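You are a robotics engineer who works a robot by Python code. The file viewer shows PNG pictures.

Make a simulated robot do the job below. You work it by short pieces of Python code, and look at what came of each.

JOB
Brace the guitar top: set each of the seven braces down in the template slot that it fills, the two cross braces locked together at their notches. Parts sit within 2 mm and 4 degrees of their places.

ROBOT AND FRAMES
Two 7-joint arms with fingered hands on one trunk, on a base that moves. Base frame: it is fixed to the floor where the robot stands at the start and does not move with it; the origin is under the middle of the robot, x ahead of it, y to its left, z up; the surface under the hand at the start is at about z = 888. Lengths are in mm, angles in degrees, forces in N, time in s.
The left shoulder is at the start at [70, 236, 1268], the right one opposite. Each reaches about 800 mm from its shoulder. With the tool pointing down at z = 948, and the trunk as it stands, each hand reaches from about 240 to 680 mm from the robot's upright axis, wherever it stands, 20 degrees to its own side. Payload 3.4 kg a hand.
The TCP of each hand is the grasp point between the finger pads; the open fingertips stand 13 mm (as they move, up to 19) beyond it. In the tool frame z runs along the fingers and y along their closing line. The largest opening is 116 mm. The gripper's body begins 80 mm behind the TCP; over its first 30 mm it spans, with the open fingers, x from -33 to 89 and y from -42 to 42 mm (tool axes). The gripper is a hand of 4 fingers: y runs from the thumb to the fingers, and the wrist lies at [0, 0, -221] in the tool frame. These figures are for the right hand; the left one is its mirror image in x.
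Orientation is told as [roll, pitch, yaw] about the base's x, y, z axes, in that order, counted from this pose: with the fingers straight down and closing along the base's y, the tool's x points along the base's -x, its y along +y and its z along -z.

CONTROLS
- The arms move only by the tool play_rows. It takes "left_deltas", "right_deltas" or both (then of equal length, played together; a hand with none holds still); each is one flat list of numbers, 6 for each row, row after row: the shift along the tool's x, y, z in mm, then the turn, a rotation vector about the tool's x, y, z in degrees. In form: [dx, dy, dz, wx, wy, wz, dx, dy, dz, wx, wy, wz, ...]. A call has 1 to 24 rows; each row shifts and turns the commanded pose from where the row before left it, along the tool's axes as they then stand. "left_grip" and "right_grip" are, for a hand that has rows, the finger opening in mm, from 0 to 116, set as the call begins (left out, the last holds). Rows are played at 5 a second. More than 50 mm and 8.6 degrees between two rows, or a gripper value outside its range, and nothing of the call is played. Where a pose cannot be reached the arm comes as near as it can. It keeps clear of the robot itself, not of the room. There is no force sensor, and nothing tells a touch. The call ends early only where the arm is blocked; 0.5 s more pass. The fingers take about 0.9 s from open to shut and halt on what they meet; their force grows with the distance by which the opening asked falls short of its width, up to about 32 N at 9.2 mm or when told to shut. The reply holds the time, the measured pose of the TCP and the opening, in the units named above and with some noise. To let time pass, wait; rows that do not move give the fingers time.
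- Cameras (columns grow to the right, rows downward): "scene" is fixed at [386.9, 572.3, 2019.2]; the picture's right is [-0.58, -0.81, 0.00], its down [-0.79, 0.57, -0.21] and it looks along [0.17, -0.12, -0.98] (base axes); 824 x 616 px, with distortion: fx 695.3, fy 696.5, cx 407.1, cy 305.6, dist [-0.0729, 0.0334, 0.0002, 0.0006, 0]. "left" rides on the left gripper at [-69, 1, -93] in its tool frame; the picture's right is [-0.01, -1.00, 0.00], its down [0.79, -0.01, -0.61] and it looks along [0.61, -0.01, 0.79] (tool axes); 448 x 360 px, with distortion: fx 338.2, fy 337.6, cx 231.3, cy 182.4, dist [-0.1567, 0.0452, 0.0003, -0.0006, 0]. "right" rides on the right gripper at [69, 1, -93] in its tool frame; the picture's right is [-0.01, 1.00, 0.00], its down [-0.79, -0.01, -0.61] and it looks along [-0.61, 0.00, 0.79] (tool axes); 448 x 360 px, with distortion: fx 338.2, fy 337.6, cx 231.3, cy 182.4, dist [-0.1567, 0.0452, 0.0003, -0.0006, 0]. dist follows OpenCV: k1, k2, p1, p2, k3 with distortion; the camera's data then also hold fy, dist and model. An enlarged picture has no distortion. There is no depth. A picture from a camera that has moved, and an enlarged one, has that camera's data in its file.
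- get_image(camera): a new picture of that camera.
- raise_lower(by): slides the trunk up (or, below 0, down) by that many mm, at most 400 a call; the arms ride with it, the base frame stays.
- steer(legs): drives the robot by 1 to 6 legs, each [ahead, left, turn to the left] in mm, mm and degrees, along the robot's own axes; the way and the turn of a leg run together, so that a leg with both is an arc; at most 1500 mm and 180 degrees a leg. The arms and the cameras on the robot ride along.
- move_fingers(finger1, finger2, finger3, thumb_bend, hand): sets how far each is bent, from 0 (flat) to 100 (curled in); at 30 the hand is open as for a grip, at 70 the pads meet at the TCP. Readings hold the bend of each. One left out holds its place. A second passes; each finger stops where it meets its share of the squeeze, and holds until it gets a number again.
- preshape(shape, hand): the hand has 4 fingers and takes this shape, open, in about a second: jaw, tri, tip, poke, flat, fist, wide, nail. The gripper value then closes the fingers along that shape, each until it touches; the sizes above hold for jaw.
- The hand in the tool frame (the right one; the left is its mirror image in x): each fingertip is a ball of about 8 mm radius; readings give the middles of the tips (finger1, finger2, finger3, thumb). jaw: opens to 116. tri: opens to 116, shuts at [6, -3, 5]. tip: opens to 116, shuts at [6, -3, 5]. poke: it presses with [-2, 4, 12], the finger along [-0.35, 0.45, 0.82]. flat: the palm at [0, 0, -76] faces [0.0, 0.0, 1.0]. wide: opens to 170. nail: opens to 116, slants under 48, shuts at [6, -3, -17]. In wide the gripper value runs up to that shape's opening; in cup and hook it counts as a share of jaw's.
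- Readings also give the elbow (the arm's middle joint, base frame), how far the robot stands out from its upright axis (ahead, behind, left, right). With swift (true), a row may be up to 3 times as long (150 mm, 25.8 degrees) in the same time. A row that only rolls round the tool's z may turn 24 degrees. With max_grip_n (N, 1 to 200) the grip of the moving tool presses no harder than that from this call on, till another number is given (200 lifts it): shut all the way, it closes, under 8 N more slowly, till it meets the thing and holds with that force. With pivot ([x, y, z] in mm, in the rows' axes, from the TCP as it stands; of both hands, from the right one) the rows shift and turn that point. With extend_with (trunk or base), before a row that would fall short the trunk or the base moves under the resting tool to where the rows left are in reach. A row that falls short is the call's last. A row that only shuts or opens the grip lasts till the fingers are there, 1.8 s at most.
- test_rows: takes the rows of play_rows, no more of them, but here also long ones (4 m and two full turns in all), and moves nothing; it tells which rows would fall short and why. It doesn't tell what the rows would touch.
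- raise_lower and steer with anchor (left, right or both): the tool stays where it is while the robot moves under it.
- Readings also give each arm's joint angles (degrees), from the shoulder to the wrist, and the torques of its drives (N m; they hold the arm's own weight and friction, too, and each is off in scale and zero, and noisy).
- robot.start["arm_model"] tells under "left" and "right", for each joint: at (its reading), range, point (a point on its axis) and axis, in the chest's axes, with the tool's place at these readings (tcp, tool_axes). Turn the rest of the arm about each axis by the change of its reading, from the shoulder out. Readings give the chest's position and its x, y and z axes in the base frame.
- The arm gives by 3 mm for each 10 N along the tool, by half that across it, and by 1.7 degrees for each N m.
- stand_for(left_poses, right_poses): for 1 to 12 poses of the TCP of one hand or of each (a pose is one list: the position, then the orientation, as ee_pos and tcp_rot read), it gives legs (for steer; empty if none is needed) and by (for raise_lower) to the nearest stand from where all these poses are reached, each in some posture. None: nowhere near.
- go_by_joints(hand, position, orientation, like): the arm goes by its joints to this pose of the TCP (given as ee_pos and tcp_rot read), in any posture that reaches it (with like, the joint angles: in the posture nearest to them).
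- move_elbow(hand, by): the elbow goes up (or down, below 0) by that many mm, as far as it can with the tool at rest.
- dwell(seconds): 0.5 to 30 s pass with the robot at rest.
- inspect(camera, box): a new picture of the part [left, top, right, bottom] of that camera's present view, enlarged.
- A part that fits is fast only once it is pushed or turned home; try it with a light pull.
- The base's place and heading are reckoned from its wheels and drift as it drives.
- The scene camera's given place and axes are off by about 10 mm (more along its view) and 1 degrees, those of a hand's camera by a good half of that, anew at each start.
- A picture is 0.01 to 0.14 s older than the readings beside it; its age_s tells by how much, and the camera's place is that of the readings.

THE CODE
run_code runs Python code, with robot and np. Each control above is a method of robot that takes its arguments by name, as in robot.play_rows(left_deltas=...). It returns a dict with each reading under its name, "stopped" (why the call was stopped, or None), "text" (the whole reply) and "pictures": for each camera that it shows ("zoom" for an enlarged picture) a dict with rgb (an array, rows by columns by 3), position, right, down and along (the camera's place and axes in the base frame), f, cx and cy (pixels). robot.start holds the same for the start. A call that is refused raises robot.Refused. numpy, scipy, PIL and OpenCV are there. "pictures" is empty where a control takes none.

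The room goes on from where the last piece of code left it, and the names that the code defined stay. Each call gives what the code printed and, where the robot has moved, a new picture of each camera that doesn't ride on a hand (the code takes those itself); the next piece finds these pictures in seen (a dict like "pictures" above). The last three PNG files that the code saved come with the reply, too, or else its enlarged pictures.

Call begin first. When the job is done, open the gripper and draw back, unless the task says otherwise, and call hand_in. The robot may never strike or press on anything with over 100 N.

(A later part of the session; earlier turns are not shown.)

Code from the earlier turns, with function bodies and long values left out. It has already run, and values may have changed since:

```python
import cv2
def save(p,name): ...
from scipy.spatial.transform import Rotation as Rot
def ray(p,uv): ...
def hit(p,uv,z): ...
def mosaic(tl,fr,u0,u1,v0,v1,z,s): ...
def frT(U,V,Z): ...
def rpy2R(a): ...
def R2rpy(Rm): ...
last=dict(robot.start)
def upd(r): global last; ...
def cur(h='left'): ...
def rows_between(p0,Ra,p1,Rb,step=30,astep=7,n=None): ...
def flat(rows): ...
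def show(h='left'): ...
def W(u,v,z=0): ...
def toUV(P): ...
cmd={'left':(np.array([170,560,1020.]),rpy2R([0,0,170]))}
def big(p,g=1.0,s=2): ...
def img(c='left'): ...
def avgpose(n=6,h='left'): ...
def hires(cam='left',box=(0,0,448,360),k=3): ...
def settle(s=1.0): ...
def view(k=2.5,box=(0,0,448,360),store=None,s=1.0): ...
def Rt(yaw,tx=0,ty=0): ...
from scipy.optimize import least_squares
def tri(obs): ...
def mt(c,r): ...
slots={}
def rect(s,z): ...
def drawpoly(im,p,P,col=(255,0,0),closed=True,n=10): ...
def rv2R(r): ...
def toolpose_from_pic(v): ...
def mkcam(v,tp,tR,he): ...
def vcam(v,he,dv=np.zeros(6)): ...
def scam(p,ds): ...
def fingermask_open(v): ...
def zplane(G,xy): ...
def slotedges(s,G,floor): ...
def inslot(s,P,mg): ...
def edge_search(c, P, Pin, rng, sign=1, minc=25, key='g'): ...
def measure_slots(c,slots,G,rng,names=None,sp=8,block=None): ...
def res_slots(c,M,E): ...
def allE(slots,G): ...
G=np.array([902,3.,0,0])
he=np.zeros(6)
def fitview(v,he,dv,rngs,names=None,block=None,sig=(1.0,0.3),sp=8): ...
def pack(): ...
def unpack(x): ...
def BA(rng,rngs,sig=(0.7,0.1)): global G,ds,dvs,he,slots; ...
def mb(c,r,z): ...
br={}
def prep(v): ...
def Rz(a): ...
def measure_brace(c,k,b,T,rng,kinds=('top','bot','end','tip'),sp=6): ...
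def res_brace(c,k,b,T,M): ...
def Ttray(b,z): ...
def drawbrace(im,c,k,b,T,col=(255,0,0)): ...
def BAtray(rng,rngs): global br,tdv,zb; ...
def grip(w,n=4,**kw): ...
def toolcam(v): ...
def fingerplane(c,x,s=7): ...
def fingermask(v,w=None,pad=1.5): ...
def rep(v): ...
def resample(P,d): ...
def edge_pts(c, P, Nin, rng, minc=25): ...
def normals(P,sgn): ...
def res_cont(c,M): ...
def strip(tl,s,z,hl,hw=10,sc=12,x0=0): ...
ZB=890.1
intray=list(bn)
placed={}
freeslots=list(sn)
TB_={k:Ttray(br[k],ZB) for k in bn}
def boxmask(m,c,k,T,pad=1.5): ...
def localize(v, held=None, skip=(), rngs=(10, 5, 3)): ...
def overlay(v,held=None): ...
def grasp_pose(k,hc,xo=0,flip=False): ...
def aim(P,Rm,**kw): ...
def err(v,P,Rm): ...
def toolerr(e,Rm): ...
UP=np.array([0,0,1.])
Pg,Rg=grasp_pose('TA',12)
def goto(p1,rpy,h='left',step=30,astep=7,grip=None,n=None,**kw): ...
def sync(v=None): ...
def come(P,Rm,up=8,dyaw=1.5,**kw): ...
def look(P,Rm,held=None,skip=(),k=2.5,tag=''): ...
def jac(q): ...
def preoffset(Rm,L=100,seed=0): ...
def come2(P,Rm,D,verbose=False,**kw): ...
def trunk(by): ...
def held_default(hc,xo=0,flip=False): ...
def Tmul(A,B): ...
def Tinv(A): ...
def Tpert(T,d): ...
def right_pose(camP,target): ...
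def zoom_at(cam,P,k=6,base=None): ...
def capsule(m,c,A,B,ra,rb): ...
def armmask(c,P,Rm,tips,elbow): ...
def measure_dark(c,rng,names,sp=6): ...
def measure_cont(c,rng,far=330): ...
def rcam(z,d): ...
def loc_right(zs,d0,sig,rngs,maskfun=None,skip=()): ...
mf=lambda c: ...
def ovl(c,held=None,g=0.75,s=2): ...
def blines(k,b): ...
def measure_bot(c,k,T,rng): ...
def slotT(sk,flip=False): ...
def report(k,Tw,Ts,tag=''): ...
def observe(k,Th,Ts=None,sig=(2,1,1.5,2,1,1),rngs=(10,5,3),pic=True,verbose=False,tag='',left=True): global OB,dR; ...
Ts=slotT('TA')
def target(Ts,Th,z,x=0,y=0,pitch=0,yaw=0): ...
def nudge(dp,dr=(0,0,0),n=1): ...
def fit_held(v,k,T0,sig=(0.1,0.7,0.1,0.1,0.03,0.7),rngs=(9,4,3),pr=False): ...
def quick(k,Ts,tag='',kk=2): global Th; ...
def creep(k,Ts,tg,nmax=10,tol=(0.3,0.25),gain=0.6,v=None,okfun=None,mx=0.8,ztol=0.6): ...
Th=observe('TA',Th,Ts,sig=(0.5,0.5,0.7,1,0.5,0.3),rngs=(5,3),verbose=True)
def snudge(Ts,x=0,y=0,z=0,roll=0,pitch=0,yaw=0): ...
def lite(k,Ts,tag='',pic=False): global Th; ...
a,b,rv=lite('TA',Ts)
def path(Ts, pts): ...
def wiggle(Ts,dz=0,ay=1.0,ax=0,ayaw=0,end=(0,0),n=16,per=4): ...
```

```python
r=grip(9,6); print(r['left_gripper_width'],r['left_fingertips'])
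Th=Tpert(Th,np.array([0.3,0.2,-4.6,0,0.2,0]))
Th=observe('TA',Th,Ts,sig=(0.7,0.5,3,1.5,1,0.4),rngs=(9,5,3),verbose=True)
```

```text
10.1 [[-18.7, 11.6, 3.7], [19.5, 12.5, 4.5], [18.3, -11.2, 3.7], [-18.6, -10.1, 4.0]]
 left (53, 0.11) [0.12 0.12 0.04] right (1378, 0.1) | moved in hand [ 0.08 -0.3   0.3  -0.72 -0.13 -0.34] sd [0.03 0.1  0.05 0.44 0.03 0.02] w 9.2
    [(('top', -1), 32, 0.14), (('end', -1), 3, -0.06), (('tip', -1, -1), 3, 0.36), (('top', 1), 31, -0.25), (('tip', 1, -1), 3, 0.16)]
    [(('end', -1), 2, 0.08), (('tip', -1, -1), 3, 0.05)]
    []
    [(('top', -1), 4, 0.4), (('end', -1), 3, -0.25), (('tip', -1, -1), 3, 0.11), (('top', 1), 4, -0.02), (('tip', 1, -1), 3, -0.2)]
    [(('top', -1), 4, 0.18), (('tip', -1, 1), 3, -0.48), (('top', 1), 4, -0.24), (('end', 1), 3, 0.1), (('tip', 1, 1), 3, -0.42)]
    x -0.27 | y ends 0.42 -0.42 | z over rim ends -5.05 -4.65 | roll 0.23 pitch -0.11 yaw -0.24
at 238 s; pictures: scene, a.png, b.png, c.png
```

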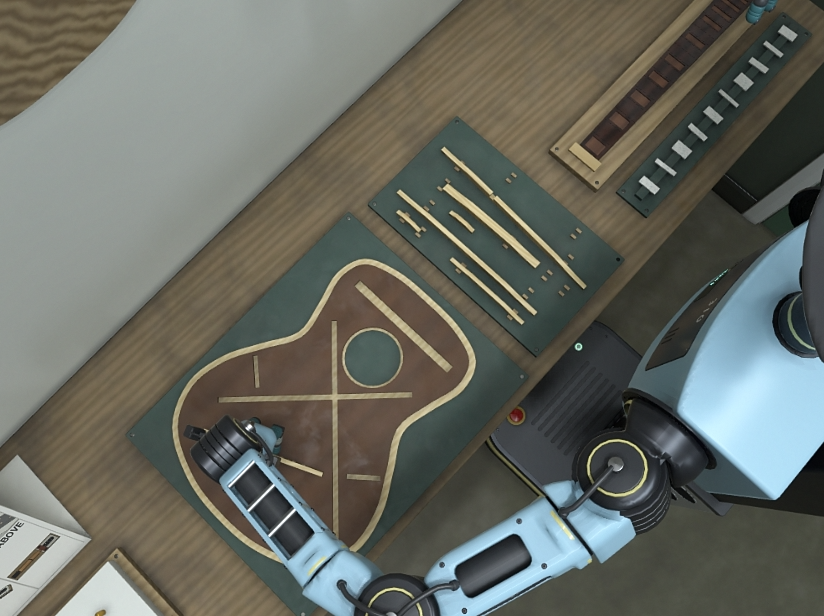

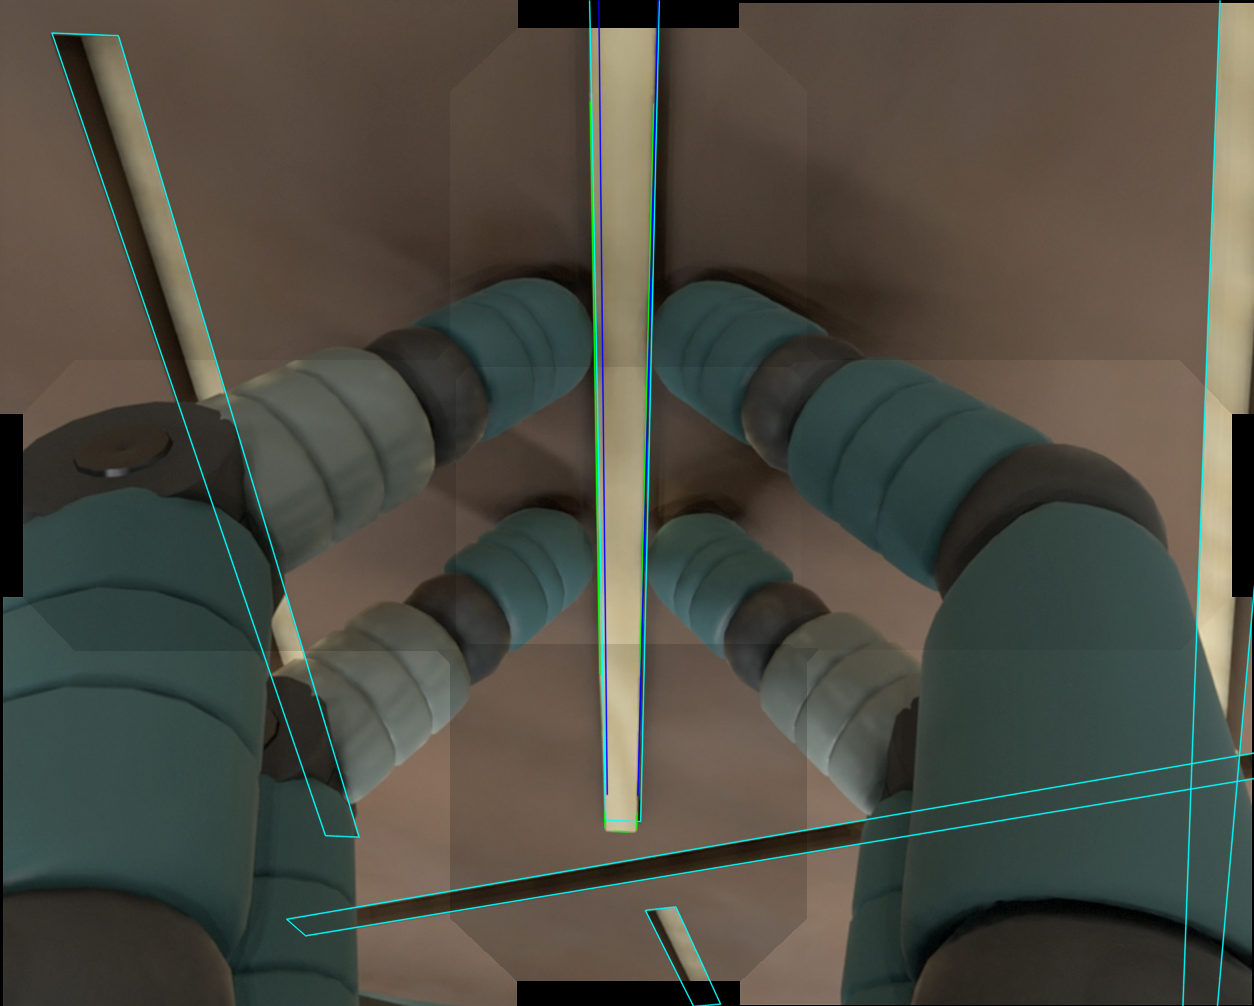

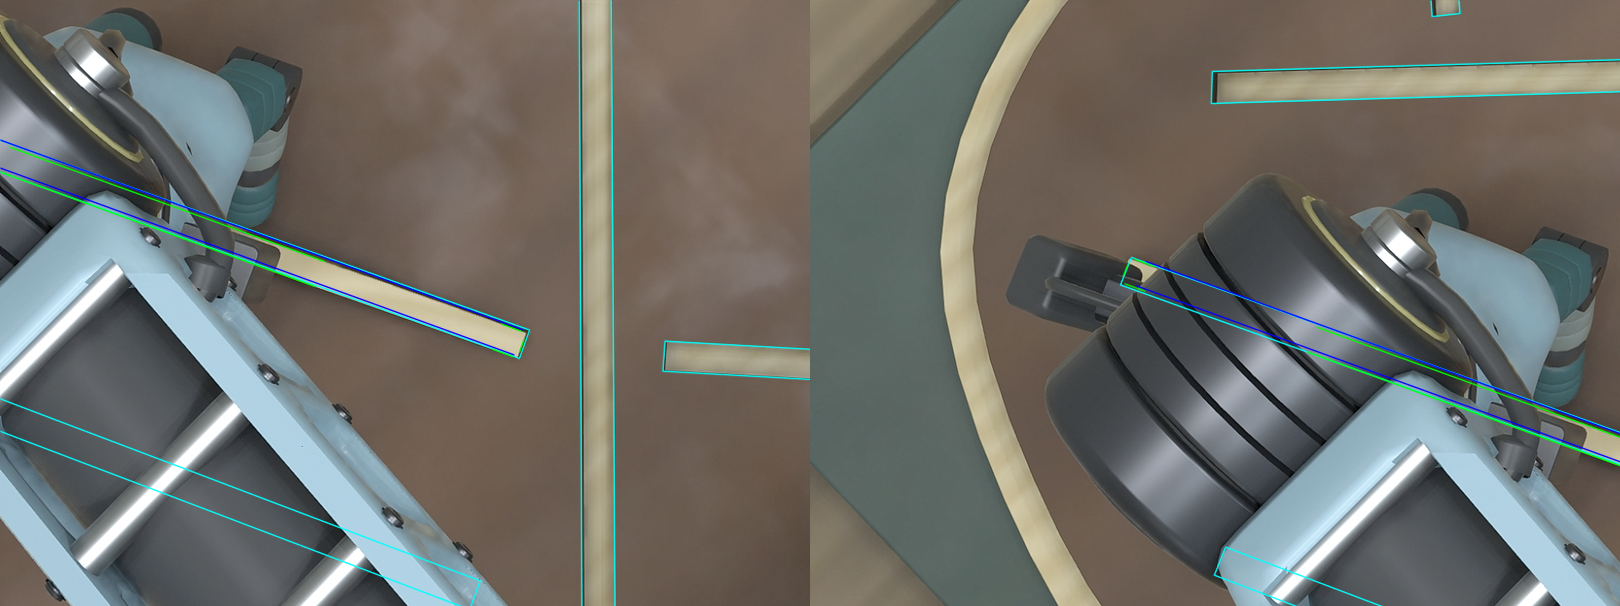

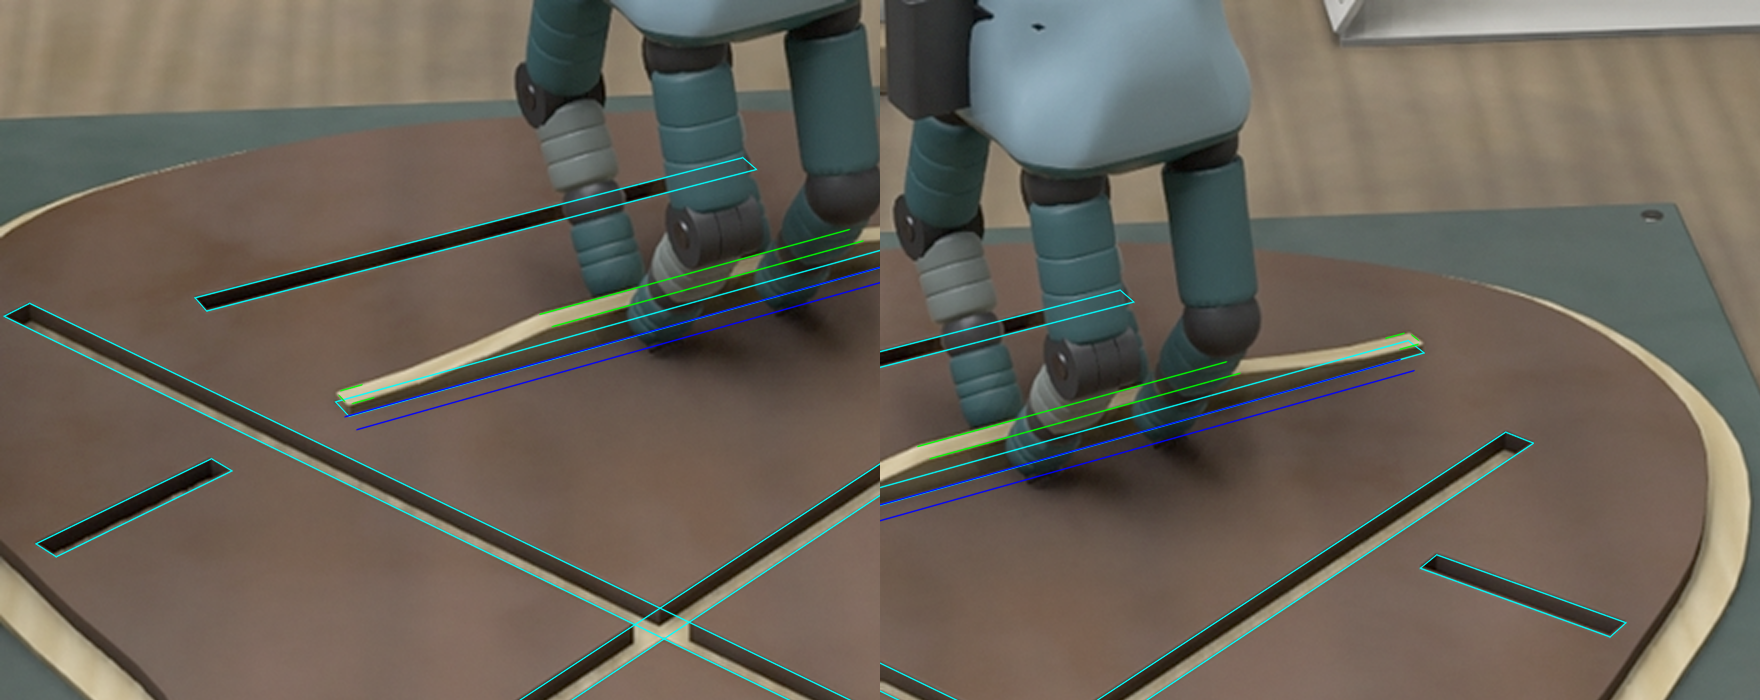

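```python
def done(k,sk):
    TB_[k]=OB['Tw']; freeslots.remove(sk); placed[k]=sk
    grip(20,4); p,Rm=cmd['left']; goto(p+UP*15,Rm,step=4); goto(p+UP*65,Rm,step=15); sync()
done('TA','TA')
NAIL=14.1
def gap_check(k,xo):
    # free gap from this brace's faces to its neighbours, beside the four fingers
    Ti=Tinv(TB_[k]); out=[]
    for kk in intray:
        if kk==k: continue
        xs=np.linspace(-br[kk][3]/2,br[kk][3]/2,120); P=np.c_[xs,0*xs,0*xs]@TB_[kk][0].T+TB_[kk][1]; P=P@Ti[0].T+Ti[1]
        for fx in(xo-19,xo+19):
            m=np.abs(P[:,0]-fx)<9
            if m.any() and np.abs(P[m,1]).min()<60: out.append((kk,fx,round(float(np.sign(P[m,1][0])*(np.abs(P[m,1]).min()-br[kk][4]/2-br[k][4]/2)),1)))
    return out
for k,xo in(('X1',0),('WD',-10),('X2',35),('TB',0),('S1',0),('S2',0)): print(k,gap_check(k,xo))
def hover(k,hc,xo=0,flip=False,w=17):
    global Pg,Rg,hz
    Pg,Rg=grasp_pose(k,hc,xo,flip); hz=ZB+br[k][5]+NAIL+3-Pg[2]
    goto(np.r_[Pg[:2],985],Rg,grip=w,step=25); sync(); goto(Pg+UP*(hz+12),Rg,step=15); sync(); goto(Pg+UP*hz,Rg,step=4)
    return align()
def align(nmax=6,ty=0.35,tyaw=0.35):
    for i in range(nmax):
        v=look(Pg+UP*hz,Rg,k=2,tag=str(i)); e=v['e']
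        if abs(e[0])<1 and abs(e[1])<ty and abs(e[2])<1.2 and np.abs(e[3:]).max()<tyaw: break
        e=err(v,Pg+UP*hz,Rg); nudge(np.clip(-0.7*e[:3],-3,3),-0.7*e[3:])
    return v
goto([590,450,985],[0,0,11],step=25); sync()
v=hover('X1',12.4,0,w=16); save(overlay(v),'a.png'); print(hz); show()
```

```text
X1 [('WD', -19, 24.7), ('WD', 19, 27.5)]
WD [('X1', -29, -25.2), ('X1', 9, -27.9), ('S1', 9, 18.6)]
X2 [('TB', 16, 19.2), ('S1', 16, -27.1), ('S1', 54, -26.4)]
TB [('X2', -19, -19.1), ('X2', 19, -19.2)]
S1 [('X2', -19, 27.1), ('X2', 19, 26.4), ('WD', -19, -18.6), ('WD', 19, -18.9)]
S2 [('X2', -19, -19.8), ('X2', 19, -19.9)]
0 err(tool) [-0.02  2.16  0.29 -0.3   0.04  0.01] (125, 0.17) dv [-1.01 -0.33 -0.23  0.31  0.12 -0.03] sd [0.04 0.02 0.06]
1 err(tool) [-0.41  0.54 -0.18 -0.25  0.03  0.01] (130, 0.2) dv [-0.76 -0.06 -0.85  0.22  0.06 -0.1 ] sd [0.04 0.02 0.07]
2 err(tool) [-0.41  0.53 -0.2  -0.22  0.03  0.02] (128, 0.21) dv [-0.76 -0.07 -0.82  0.19  0.06 -0.1 ] sd [0.04 0.02 0.07]
3 err(tool) [ 0.04 -0.27 -0.17 -0.05 -0.24  0.02] (132, 0.18) dv [-0.05 -0.03 -0.73  0.32  0.06 -0.14] sd [0.04 0.02 0.06]
16.711483277566003
left [613.9, 204.6, 924.3] [-0.3, -0.3, 7.7] w 16.8 j [67.4, 11.1, -87.1, 91.2, -112.5, 88.5, -13.5] elbow [474.3, 478.2, 1163.3] t 256.2
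at 256 s; pictures: scene, a.png
```

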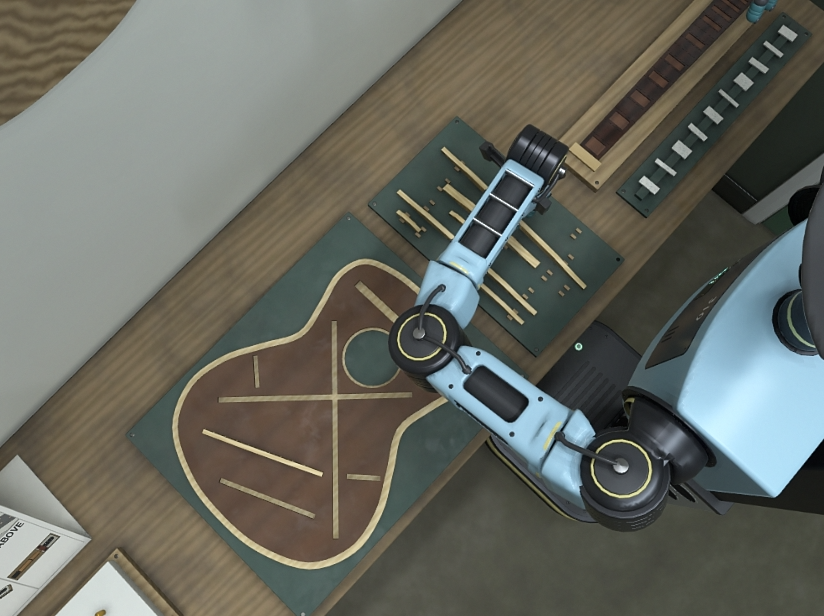

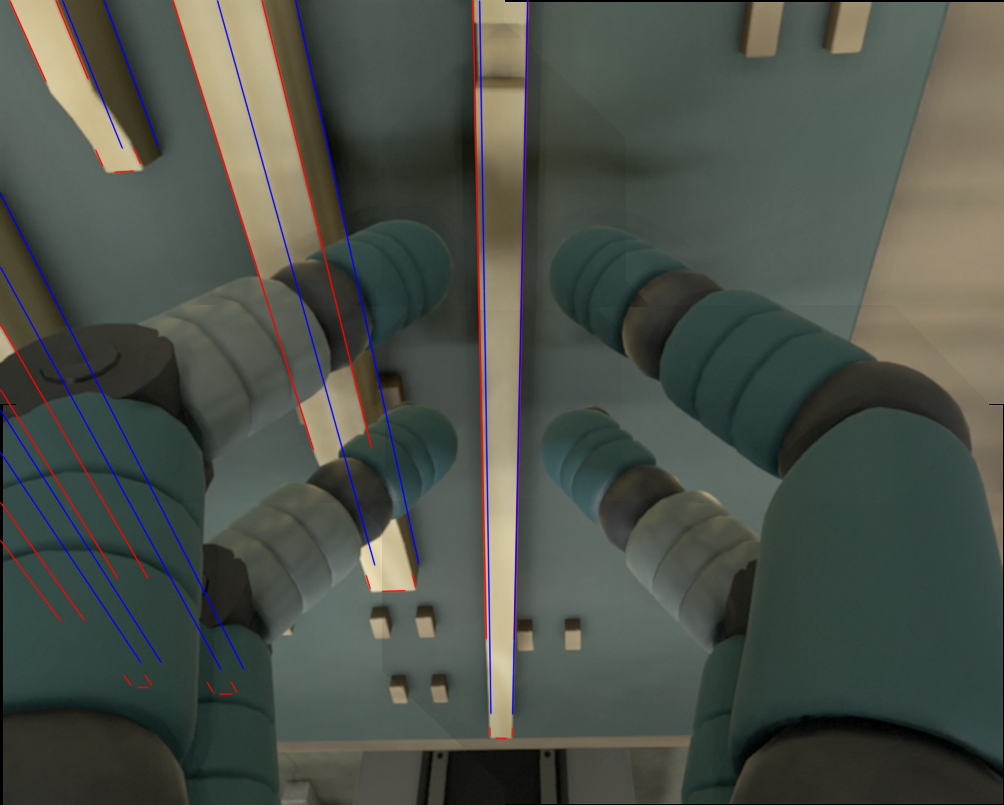

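```python
def descend(k,v,w=None):
    if w: grip(w,4)
    trunk(-(v['P'][2]-Pg[2])+0.2); v=look(Pg,Rg,k=2,tag='down')
    for i in range(3):
        e=v['e']
        if abs(e[1])<0.7 and abs(e[2])<0.6: break
        e=err(v,Pg,Rg); nudge(-0.8*e[:3],-0.7*e[3:]); v=look(Pg,Rg,k=2,tag='fix')
    return v
def take(k,v,F=14,lift=20):
    global Th
    Th=Tmul(Tinv((v['R'],v['P'])),TB_[k])
    r=grip(0,8,max_grip_n=F); print('closed',r['left_gripper_width'],r['left_fingertips'],r['left_bend'])
    trunk(lift); intray.remove(k); TB_.pop(k)
    v=view(); Th=fit_held(v,k,Th,sig=(0.7,1.5,1.0,0.3,0.7,1.5),rngs=(16,8,3),pr=True); localize(v,(k,Th)); sync(v); print(last['left_gripper_width'],Th[1].round(2),last['trunk travel left (down, up)'])
    save(overlay(v,(k,Th)),'a.png'); return v
v=descend('X1',v,13)
if abs(v['e'][1])<0.8 and abs(v['e'][2])<0.7: v=take('X1',v)
else: save(overlay(v),'a.png')
```

```text
down err(tool) [ 0.09 -0.06 -0.07  0.11 -0.31  0.02] (110, 0.17) dv [-0.54 -0.05 -0.55  0.17  0.04 -0.12] sd [0.03 0.01 0.06]
closed 4.0 [[-18.6, 9.9, 3.7], [19.9, 9.6, 4.4], [18.8, -9.7, 3.7], [-18.2, -9.1, 4.4]] [69.0, 69.0, 70.0, 69.0]
held d [-0.    0.31  1.64 -0.05 -0.23  0.37] [(('top', -1), 50), (('tip', -1, -1), 1), (('top', 1), 49), (('tip', 1, -1), 1)] (101, 0.25)
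4.0 [-0.   -0.4  15.03] [-779.0, 161.0]
at 263 s; pictures: scene, a.png
```

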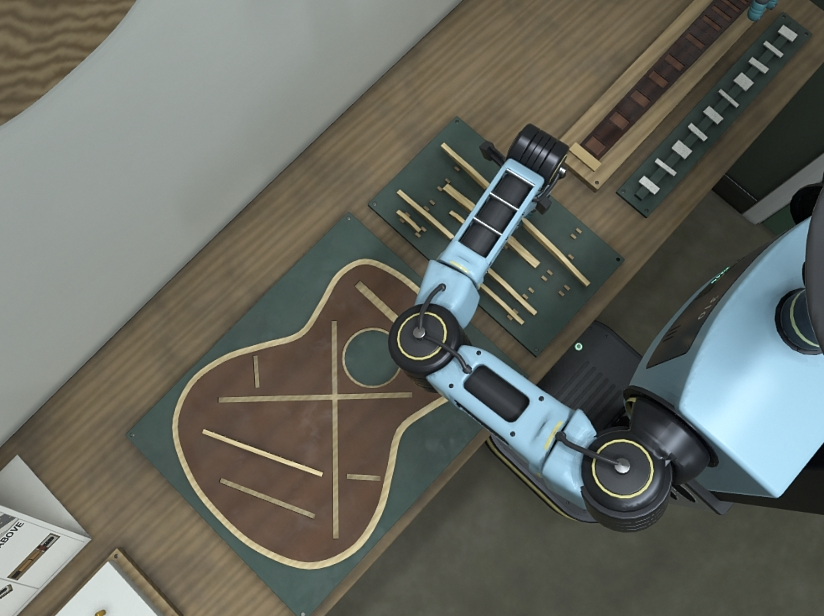

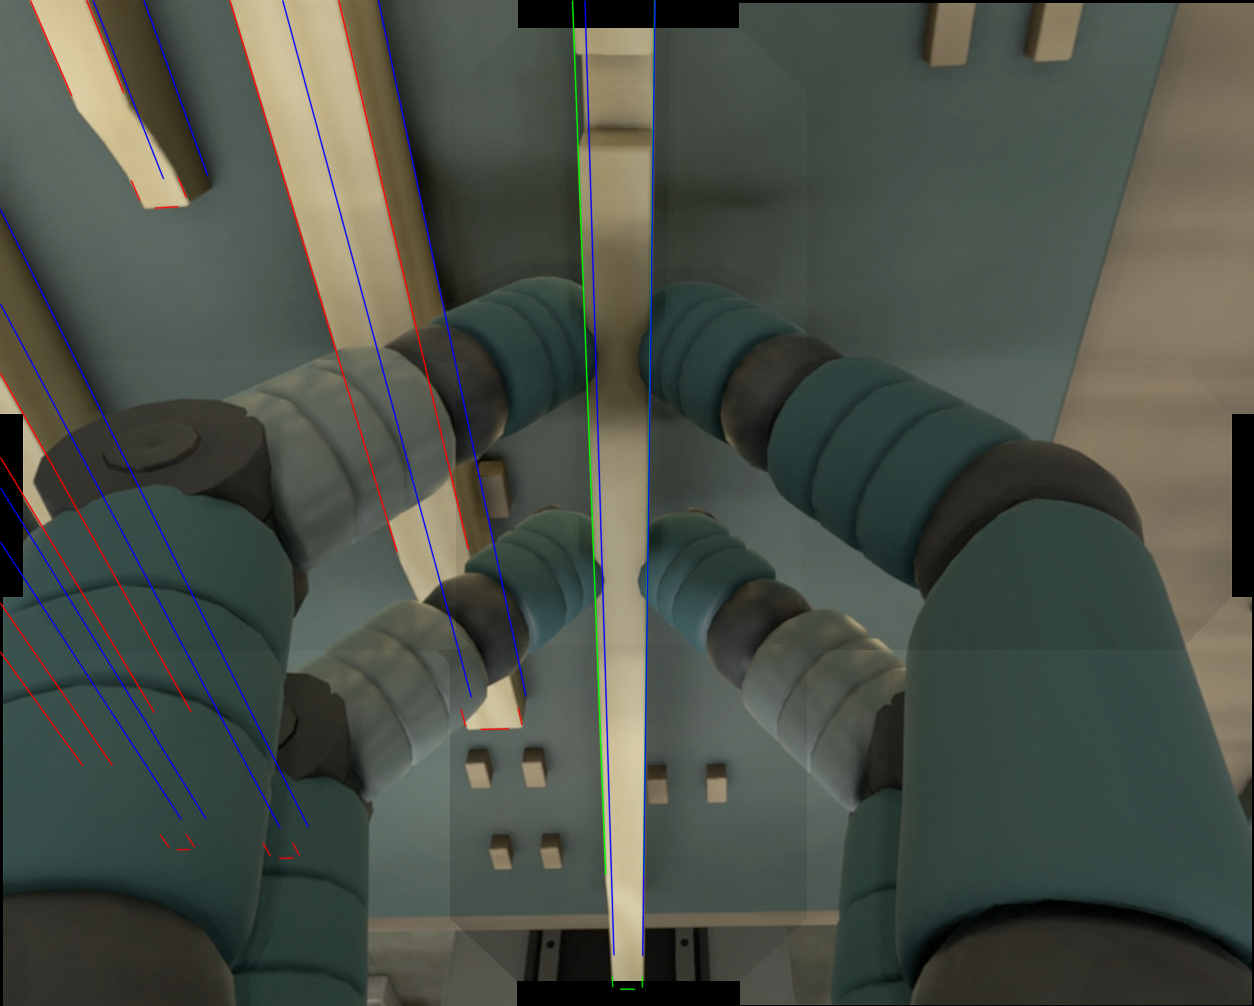

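```python
def carry(k,Ts,via,yo=-20,z=30):
    global Th
    p,Rm=cmd['left']; goto(np.r_[p[:2],980],Rm,step=12)
    P,R1=target(Ts,Th,z,y=yo)
    for q in via: goto(q[0],q[1],step=20,astep=5); sync()
    goto(np.r_[P[:2],980],R1,step=20,astep=5); sync(); goto(P,R1,step=10); show()
    v=view(k=2); Th=fit_held(v,k,Th,sig=(0.7,1.5,0.3,0.3,0.3,1.5),rngs=(14,7,3),pr=True)
    Th=observe(k,Th,Ts,sig=(2,1,2,2,1,0.5),rngs=(14,8,4,3),verbose=True); print(Th[1].round(2),Rot.from_matrix(np.diag([-1,1,-1])@Th[0]).as_rotvec(degrees=True).round(2))
Ts=slotT('X1')
carry('X1',Ts,[([590,450,980],[0,0,0])])
```

```text
left [486.1, 635.7, 950.4] [-0.4, 0.3, -34.4] w 4.5 j [60.9, 91.9, -79.9, 116.2, -97.7, 72.9, -109.8] elbow [199.7, 684.3, 1265.9] t 272.4
held d [ 0.09  0.08 -0.15  0.07  0.17 -0.48] [(('top', -1), 51), (('end', -1), 3), (('tip', -1, -1), 3), (('top', 1), 51), (('tip', 1, -1), 3)] (111, 0.12)
 left (121, 0.06) [0.03 0.04 0.06] right (1337, 0.14) | moved in hand [-0.36 -0.4  -1.28 -1.5   0.28 -0.03] sd [0.03 0.06 0.03 0.21 0.02 0.01] w 4.5
    [(('top', -1), 53, 0.32), (('top', 1), 49, -0.21), (('tip', 1, -1), 1, -1.0)]
    []
    []
    [(('tip', -1, 1), 3, -0.42), (('end', 1), 3, 0.05), (('tip', 1, 1), 3, -0.28)]
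    [(('top', -1), 7, 0.36), (('end', -1), 3, -0.56), (('tip', -1, -1), 3, 0.13), (('top', 1), 4, -0.31), (('tip', 1, -1), 3, -0.42), (('bot', -1), 31, -0.03)]
    [(('top', -1), 23, 0.14), (('top', 1), 21, -0.5), (('bot', -1), 60, 0.01)]
    [(('top', -1), 16, 0.47), (('tip', -1, 1), 3, 0.17), (('top', 1), 17, -0.13), (('end', 1), 3, -0.07), (('tip', 1, 1), 3, 0.57), (('bot', -1), 50, 0.21)]
    x -0.67 | y ends -16.69 -21.30 | z over rim ends 30.73 25.91 | roll -1.63 pitch 0.81 yaw -0.75
[ 0.27 -0.71 16.45] [-1.37  0.53 -0.11]
at 274 s; pictures: scene, a.png
```

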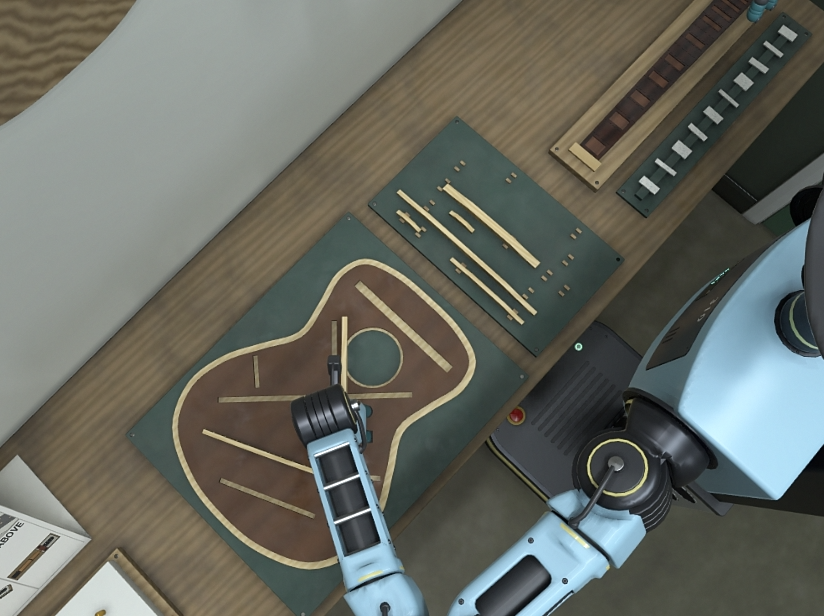

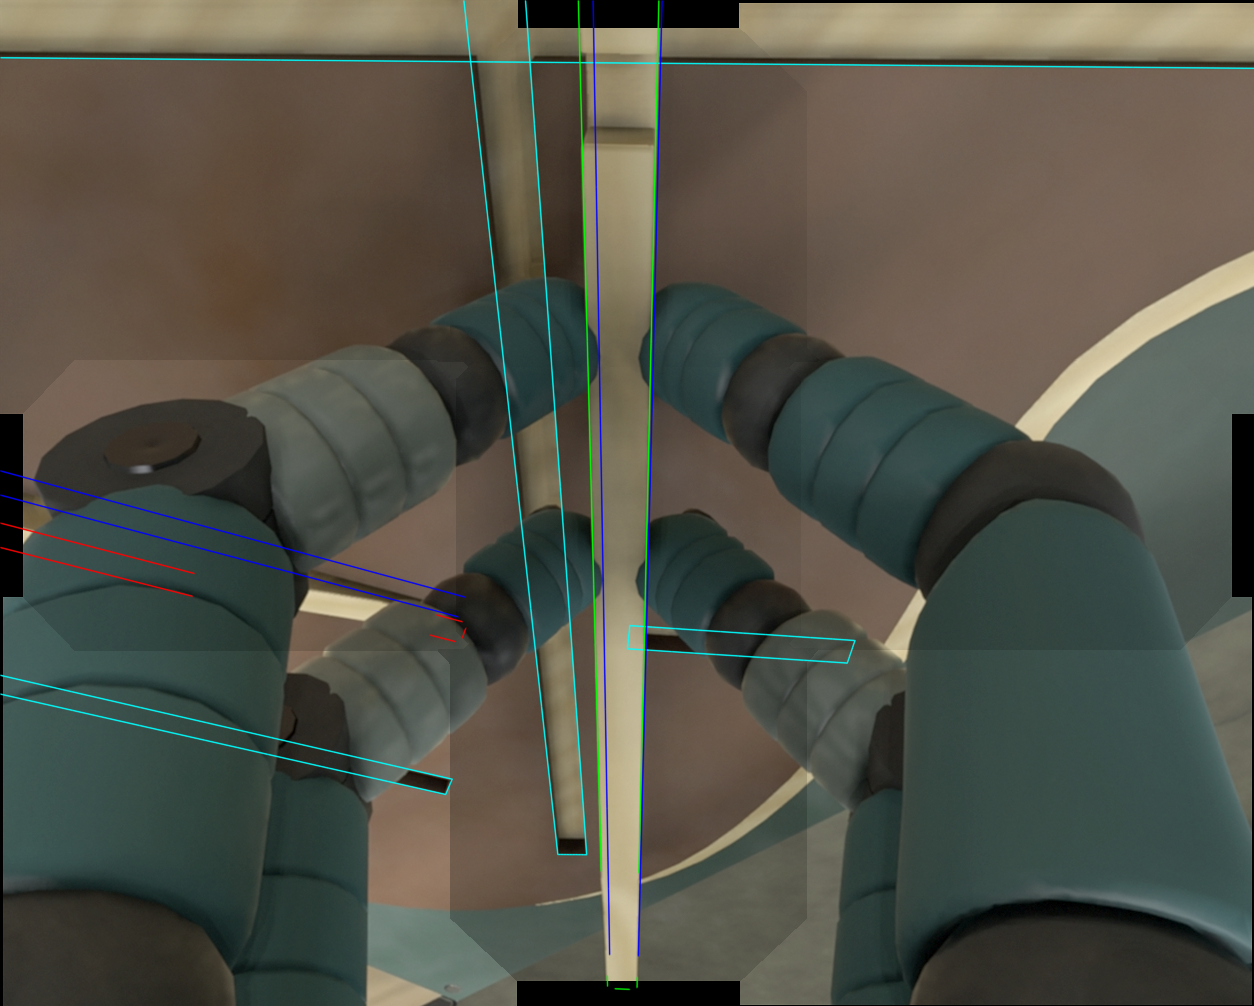

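```python
def quick(k,Ts,tag='',kk=2):
    global Th
    v=view(k=kk,s=0.5); Th=fit_held(v,k,Th,sig=(0.02,0.7,0.01,0.03,0.005,0.7)); localize(v,(k,Th),skip=(k,)); sync(v); Tw=Tmul((v['R'],v['P']),Th); v['Tw']=Tw
    v['rp']=report(k,Tw,Ts,'%s %s sd%.2f hd[%.2f %.2f]%s'%(tag,v['q'],v['sd'][:2].max(),*v['hd'][[1,5]],v['hq'])); return v
def sheet(k):
    a=np.hstack([cv2.resize(ovl(c,(k,OB['Tw']),s=1)[:606,:810],(600,449),interpolation=cv2.INTER_AREA) for c in OB['zs']])
    b=np.hstack([ovl(c,(k,OB['Tw']),s=1.4)[::-1,::-1][:480,:600] for c in OB['zr']])
    save(np.vstack([a,b]),'b.png')
def lite(k,Ts,tag='',pic=True,sig=(0.7,0.5,0.7,0.5,0.7,0.4),rngs=(8,4,3),verbose=False):
    global Th
    Th=observe(k,Th,Ts,sig=sig,rngs=rngs,pic=False,tag=tag,verbose=verbose); v=OB['v']; v['rp']=OB['rep']
    Tr=Tmul(Tinv(Ts),(v['R'],v['P'])); print('    tcp over rim %.2f'%Tr[1][2],'in hand',Th[1].round(2))
    if pic: save(overlay(v,(k,Th)),'a.png'); sheet(k)
    return v
P,Rm=target(Ts,Th,12); goto(P,Rm,step=8); v=quick('X1',Ts)
P,Rm=target(Ts,Th,4); goto(P,Rm,step=3)
v,ok=creep('X1',Ts,dict(z=3),6,tol=(0.4,0.4),ztol=1); print(ok)
v=lite('X1',Ts,verbose=True)
```

```text
(61, 0.05) sd0.17 hd[-0.29 -0.72](109, 0.3) x -0.54 | y ends 1.56 -3.76 | z over rim ends 10.70 11.45 | roll 0.04 pitch -0.12 yaw -0.88
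0 (61, 0.08) sd0.07 hd[0.01 -0.00](109, 0.34) x -0.14 | y ends 0.37 0.42 | z over rim ends 3.98 4.30 | roll -0.04 pitch -0.05 yaw 0.01
1 (66, 0.1) sd0.05 hd[0.11 -0.17](109, 0.26) x 0.29 | y ends 0.93 0.00 | z over rim ends 3.33 3.66 | roll -0.03 pitch -0.06 yaw -0.15
2 (64, 0.1) sd0.05 hd[-0.00 -0.01](109, 0.24) x 0.02 | y ends -0.02 -1.04 | z over rim ends 2.86 3.43 | roll -0.02 pitch -0.09 yaw -0.17
3 (64, 0.09) sd0.05 hd[0.00 0.00](109, 0.25) x 0.04 | y ends 0.01 -1.00 | z over rim ends 2.91 3.42 | roll -0.00 pitch -0.08 yaw -0.17
4 (65, 0.09) sd0.05 hd[0.01 0.00](109, 0.27) x 0.56 | y ends -0.57 1.48 | z over rim ends 3.47 3.47 | roll -0.09 pitch 0.00 yaw 0.34
5 (64, 0.1) sd0.05 hd[0.11 0.41](109, 0.27) x 0.45 | y ends -2.52 1.94 | z over rim ends 3.12 3.19 | roll -0.08 pitch -0.01 yaw 0.74
6 (5, 0.06) sd0.27 hd[0.01 0.00](109, 0.28) x -0.52 | y ends -0.51 1.12 | z over rim ends 3.02 3.38 | roll 0.40 pitch -0.06 yaw 0.27
False
 left (0, 0) [0.45 0.45 0.45] right (1313, 0.16) | moved in hand [ 1.62  0.29  0.78  1.17 -0.15  0.02] sd [0.04 0.06 0.03 0.2  0.02 0.01] w 3.6
    [(('top', -1), 51, 0.06), (('tip', -1, -1), 1, -0.31), (('top', 1), 50, -0.08), (('tip', 1, -1), 1, -0.57)]
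    []
    []
    [(('tip', -1, 1), 3, 2.59), (('end', 1), 3, -0.13), (('tip', 1, 1), 3, 2.47)]
    [(('top', -1), 7, 0.29), (('end', -1), 3, 1.48), (('tip', -1, -1), 2, 0.14), (('top', 1), 3, -0.13), (('tip', 1, -1), 3, -0.01), (('bot', -1), 31, 0.08)]
    [(('top', -1), 24, -0.14), (('top', 1), 21, -0.47), (('bot', -1), 58, -0.05)]
    [(('top', -1), 17, 0.18), (('tip', -1, 1), 3, 0.35), (('top', 1), 18, -0.12), (('end', 1), 3, 1.01), (('tip', 1, 1), 3, 0.46), (('bot', -1), 49, 0.25)]
    x -0.35 | y ends -1.31 0.55 | z over rim ends 3.41 4.59 | roll 1.59 pitch -0.19 yaw 0.31
    tcp over rim 19.68 in hand [-1.37 -0.46 15.69]
at 285 s; pictures: scene, a.png, b.png
```

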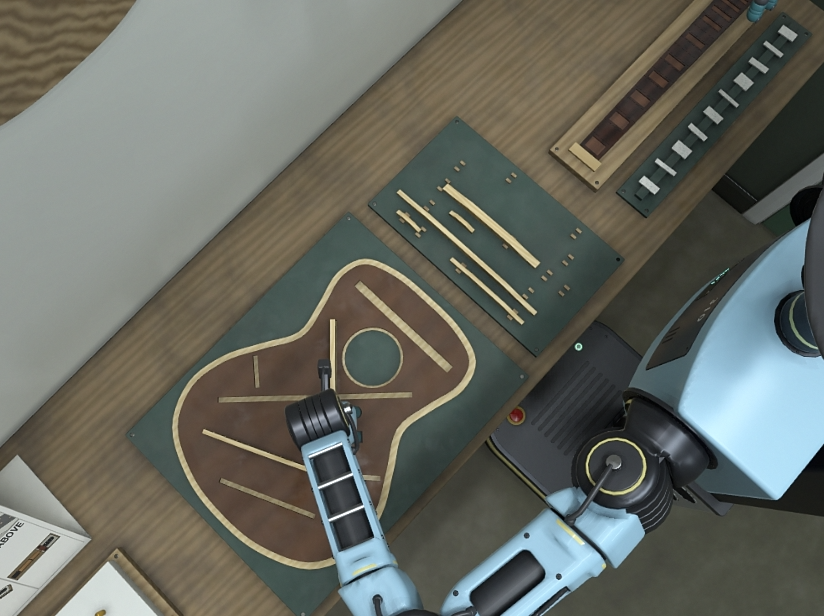

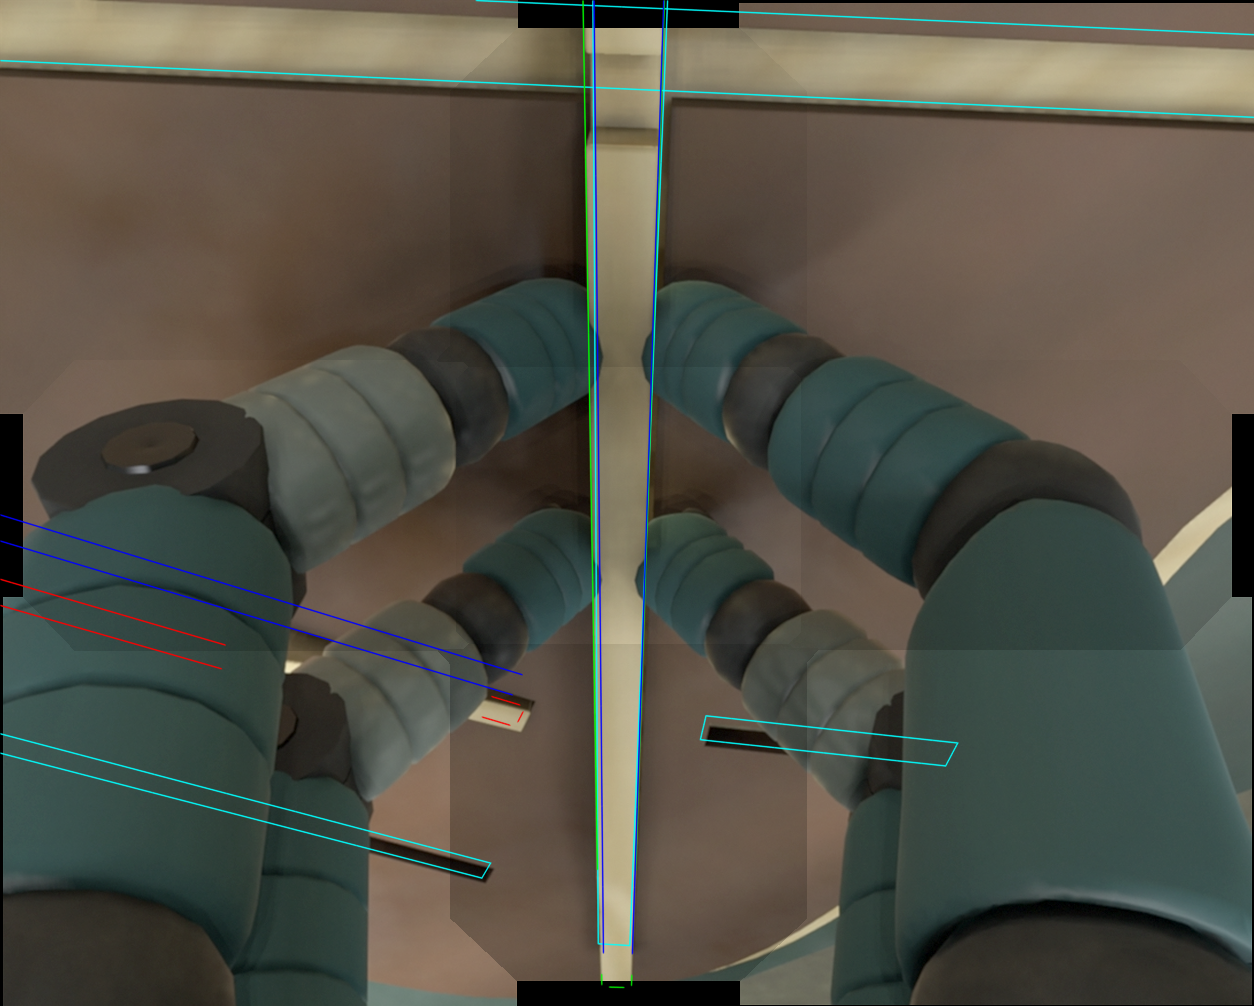

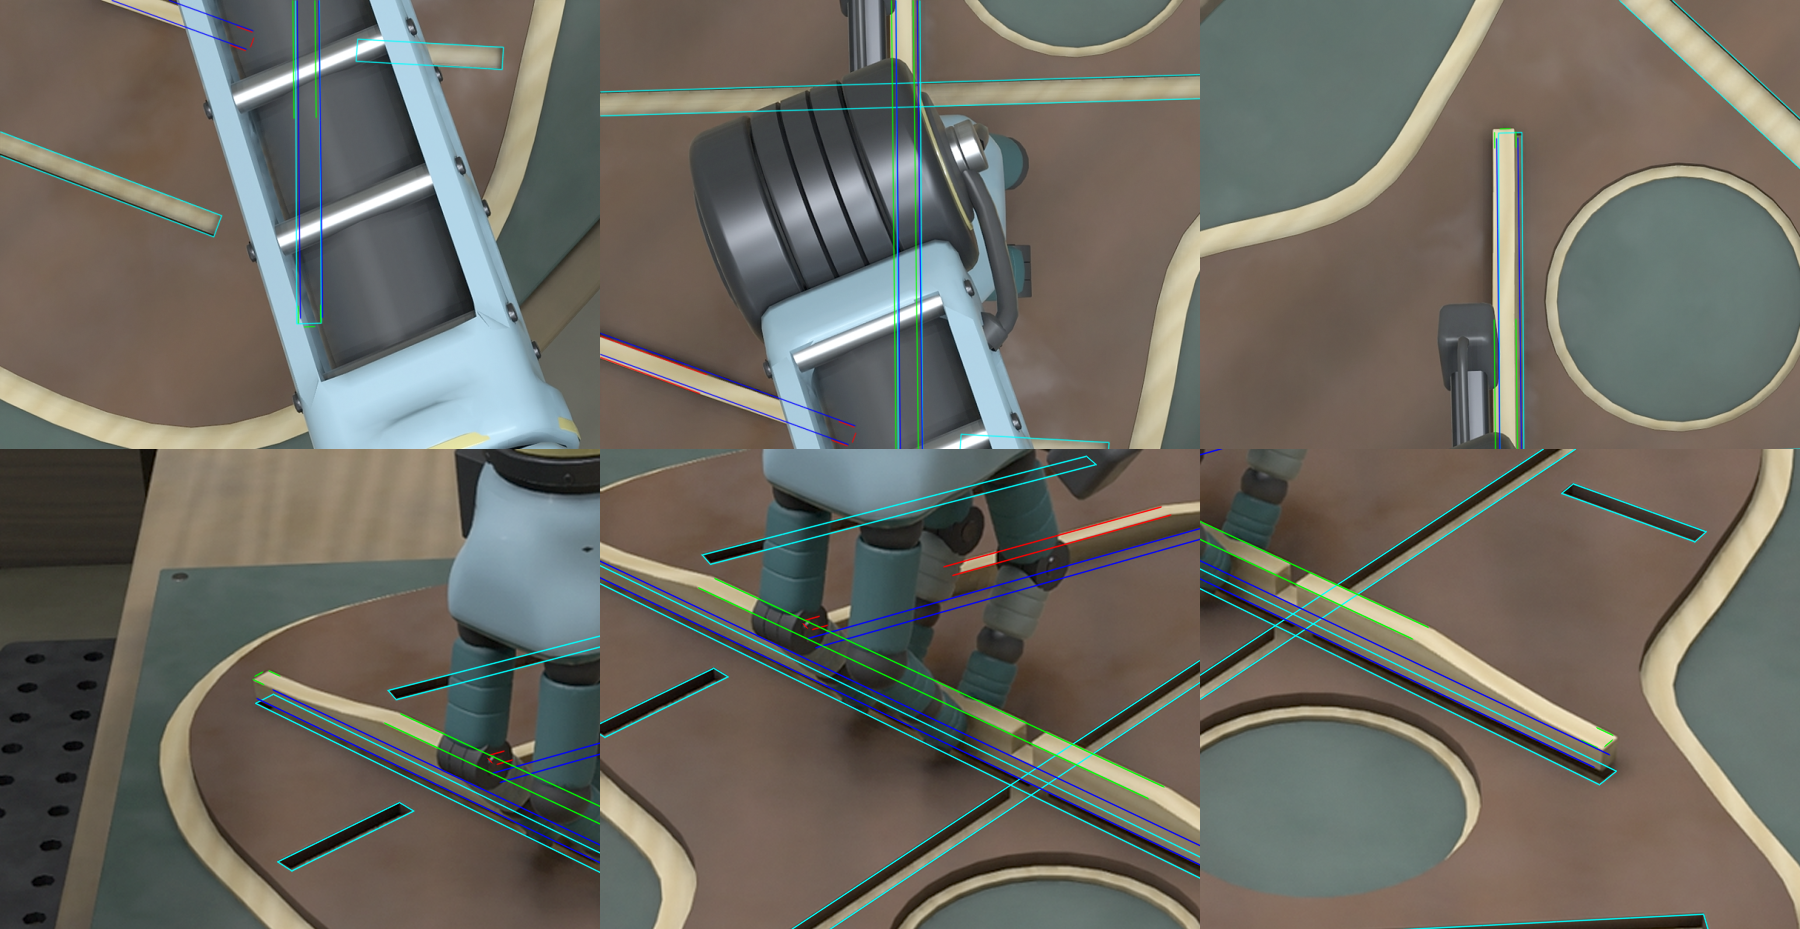

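```python
def localize(v,held=None,skip=(),rngs=(18,10,5,3)):
    prep(v); m0=fingermask(v,pad=0.3)
    if held: boxmask(m0,toolcam(v),held[0],held[1],1.0)
    pp,pR=toolpose_from_pic(v); v['pp']=(pp+v['tp'])/2; v['pR']=Rot.from_matrix(np.array([pR,v['tR']])).mean().as_matrix()
    dv=np.zeros(6); E=allE(slots,G); ks=[k for k in TB_ if k not in skip]
    for rng in rngs:
        v['mask']=m0; c=vcam(v,he,dv)
        Mb={k:measure_brace(c,k,br[k],TB_[k],min(rng,10),kinds=('top','end','tip','bot') if k in intray else('top','end','tip'),sp=3) for k in ks if np.linalg.norm(TB_[k][1]-c['position'])<400}
        m1=m0.copy()
        for k in ks: boxmask(m1,c,k,TB_[k],0.5)
        c['mask']=m1
        near=c['position'][1]>380
        Ms=(measure_slots(c,slots,G,rng,freeslots,sp=3)+measure_dark(c,min(rng,10),freeslots,sp=3)) if freeslots and near else []
        Mc=measure_cont(c,rng)
        def f(d):
            c=vcam(v,he,d); return np.concatenate([res_slots(c,Ms,E),res_cont(c,Mc)]+[res_brace(c,k,br[k],TB_[k],M) for k,M in Mb.items()]+[d[:3]/1.5,d[3:]/0.18])
        s=least_squares(f,dv,loss='soft_l1' if rng>12 else 'cauchy',f_scale=max(0.6,rng/4)); dv=s.x
    r=s.fun[:-6]; v['dv']=dv; v['P']=v['pp']+dv[:3]; v['R']=rv2R(dv[3:])@v['pR']; v['q']=(len(r),round(float(np.median(np.abs(r))),2) if len(r) else 0)
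    v['sd']=np.sqrt(np.diag(np.linalg.inv(s.jac.T@s.jac)))*0.3
    return v['P'],v['R']
v=lite('X1',Ts,verbose=True,sig=(2,1,1.5,1,0.7,0.4),rngs=(12,6,3)); print(v['dv'].round(2))
```

```text
left (99, 0.11) [0.03 0.04 0.08] right (1311, 0.13) | moved in hand [-1.57 -0.02 -0.55 -0.14  0.06 -0.  ] sd [0.03 0.05 0.03 0.18 0.01 0.01] w 3.6
    [(('top', -1), 52, 0.19), (('tip', -1, -1), 1, -0.43), (('top', 1), 49, -0.22), (('tip', 1, -1), 1, -0.74)]
    []
    []
    [(('tip', -1, 1), 3, 0.36), (('end', 1), 3, 0.06), (('tip', 1, 1), 3, 0.13)]
    [(('top', -1), 7, 0.29), (('end', -1), 3, -0.15), (('tip', -1, -1), 3, 0.21), (('top', 1), 4, -0.21), (('tip', 1, -1), 3, -0.13), (('bot', -1), 32, 0.07)]
    [(('top', -1), 24, -0.16), (('top', 1), 21, -0.53), (('bot', -1), 58, -0.09)]
    [(('top', -1), 17, 0.35), (('tip', -1, 1), 3, 0.31), (('top', 1), 17, 0.01), (('end', 1), 3, -0.04), (('tip', 1, 1), 3, 0.43), (('bot', -1), 49, 0.33)]
    x -0.29 | y ends -0.30 1.20 | z over rim ends 2.63 3.93 | roll 1.42 pitch -0.21 yaw 0.25
    tcp over rim 19.52 in hand [ 0.2  -0.47 16.23]
[ 1.86 -0.19 -0.16 -0.06 -0.05 -0.06]
at 286 s; pictures: scene, a.png, b.png
```

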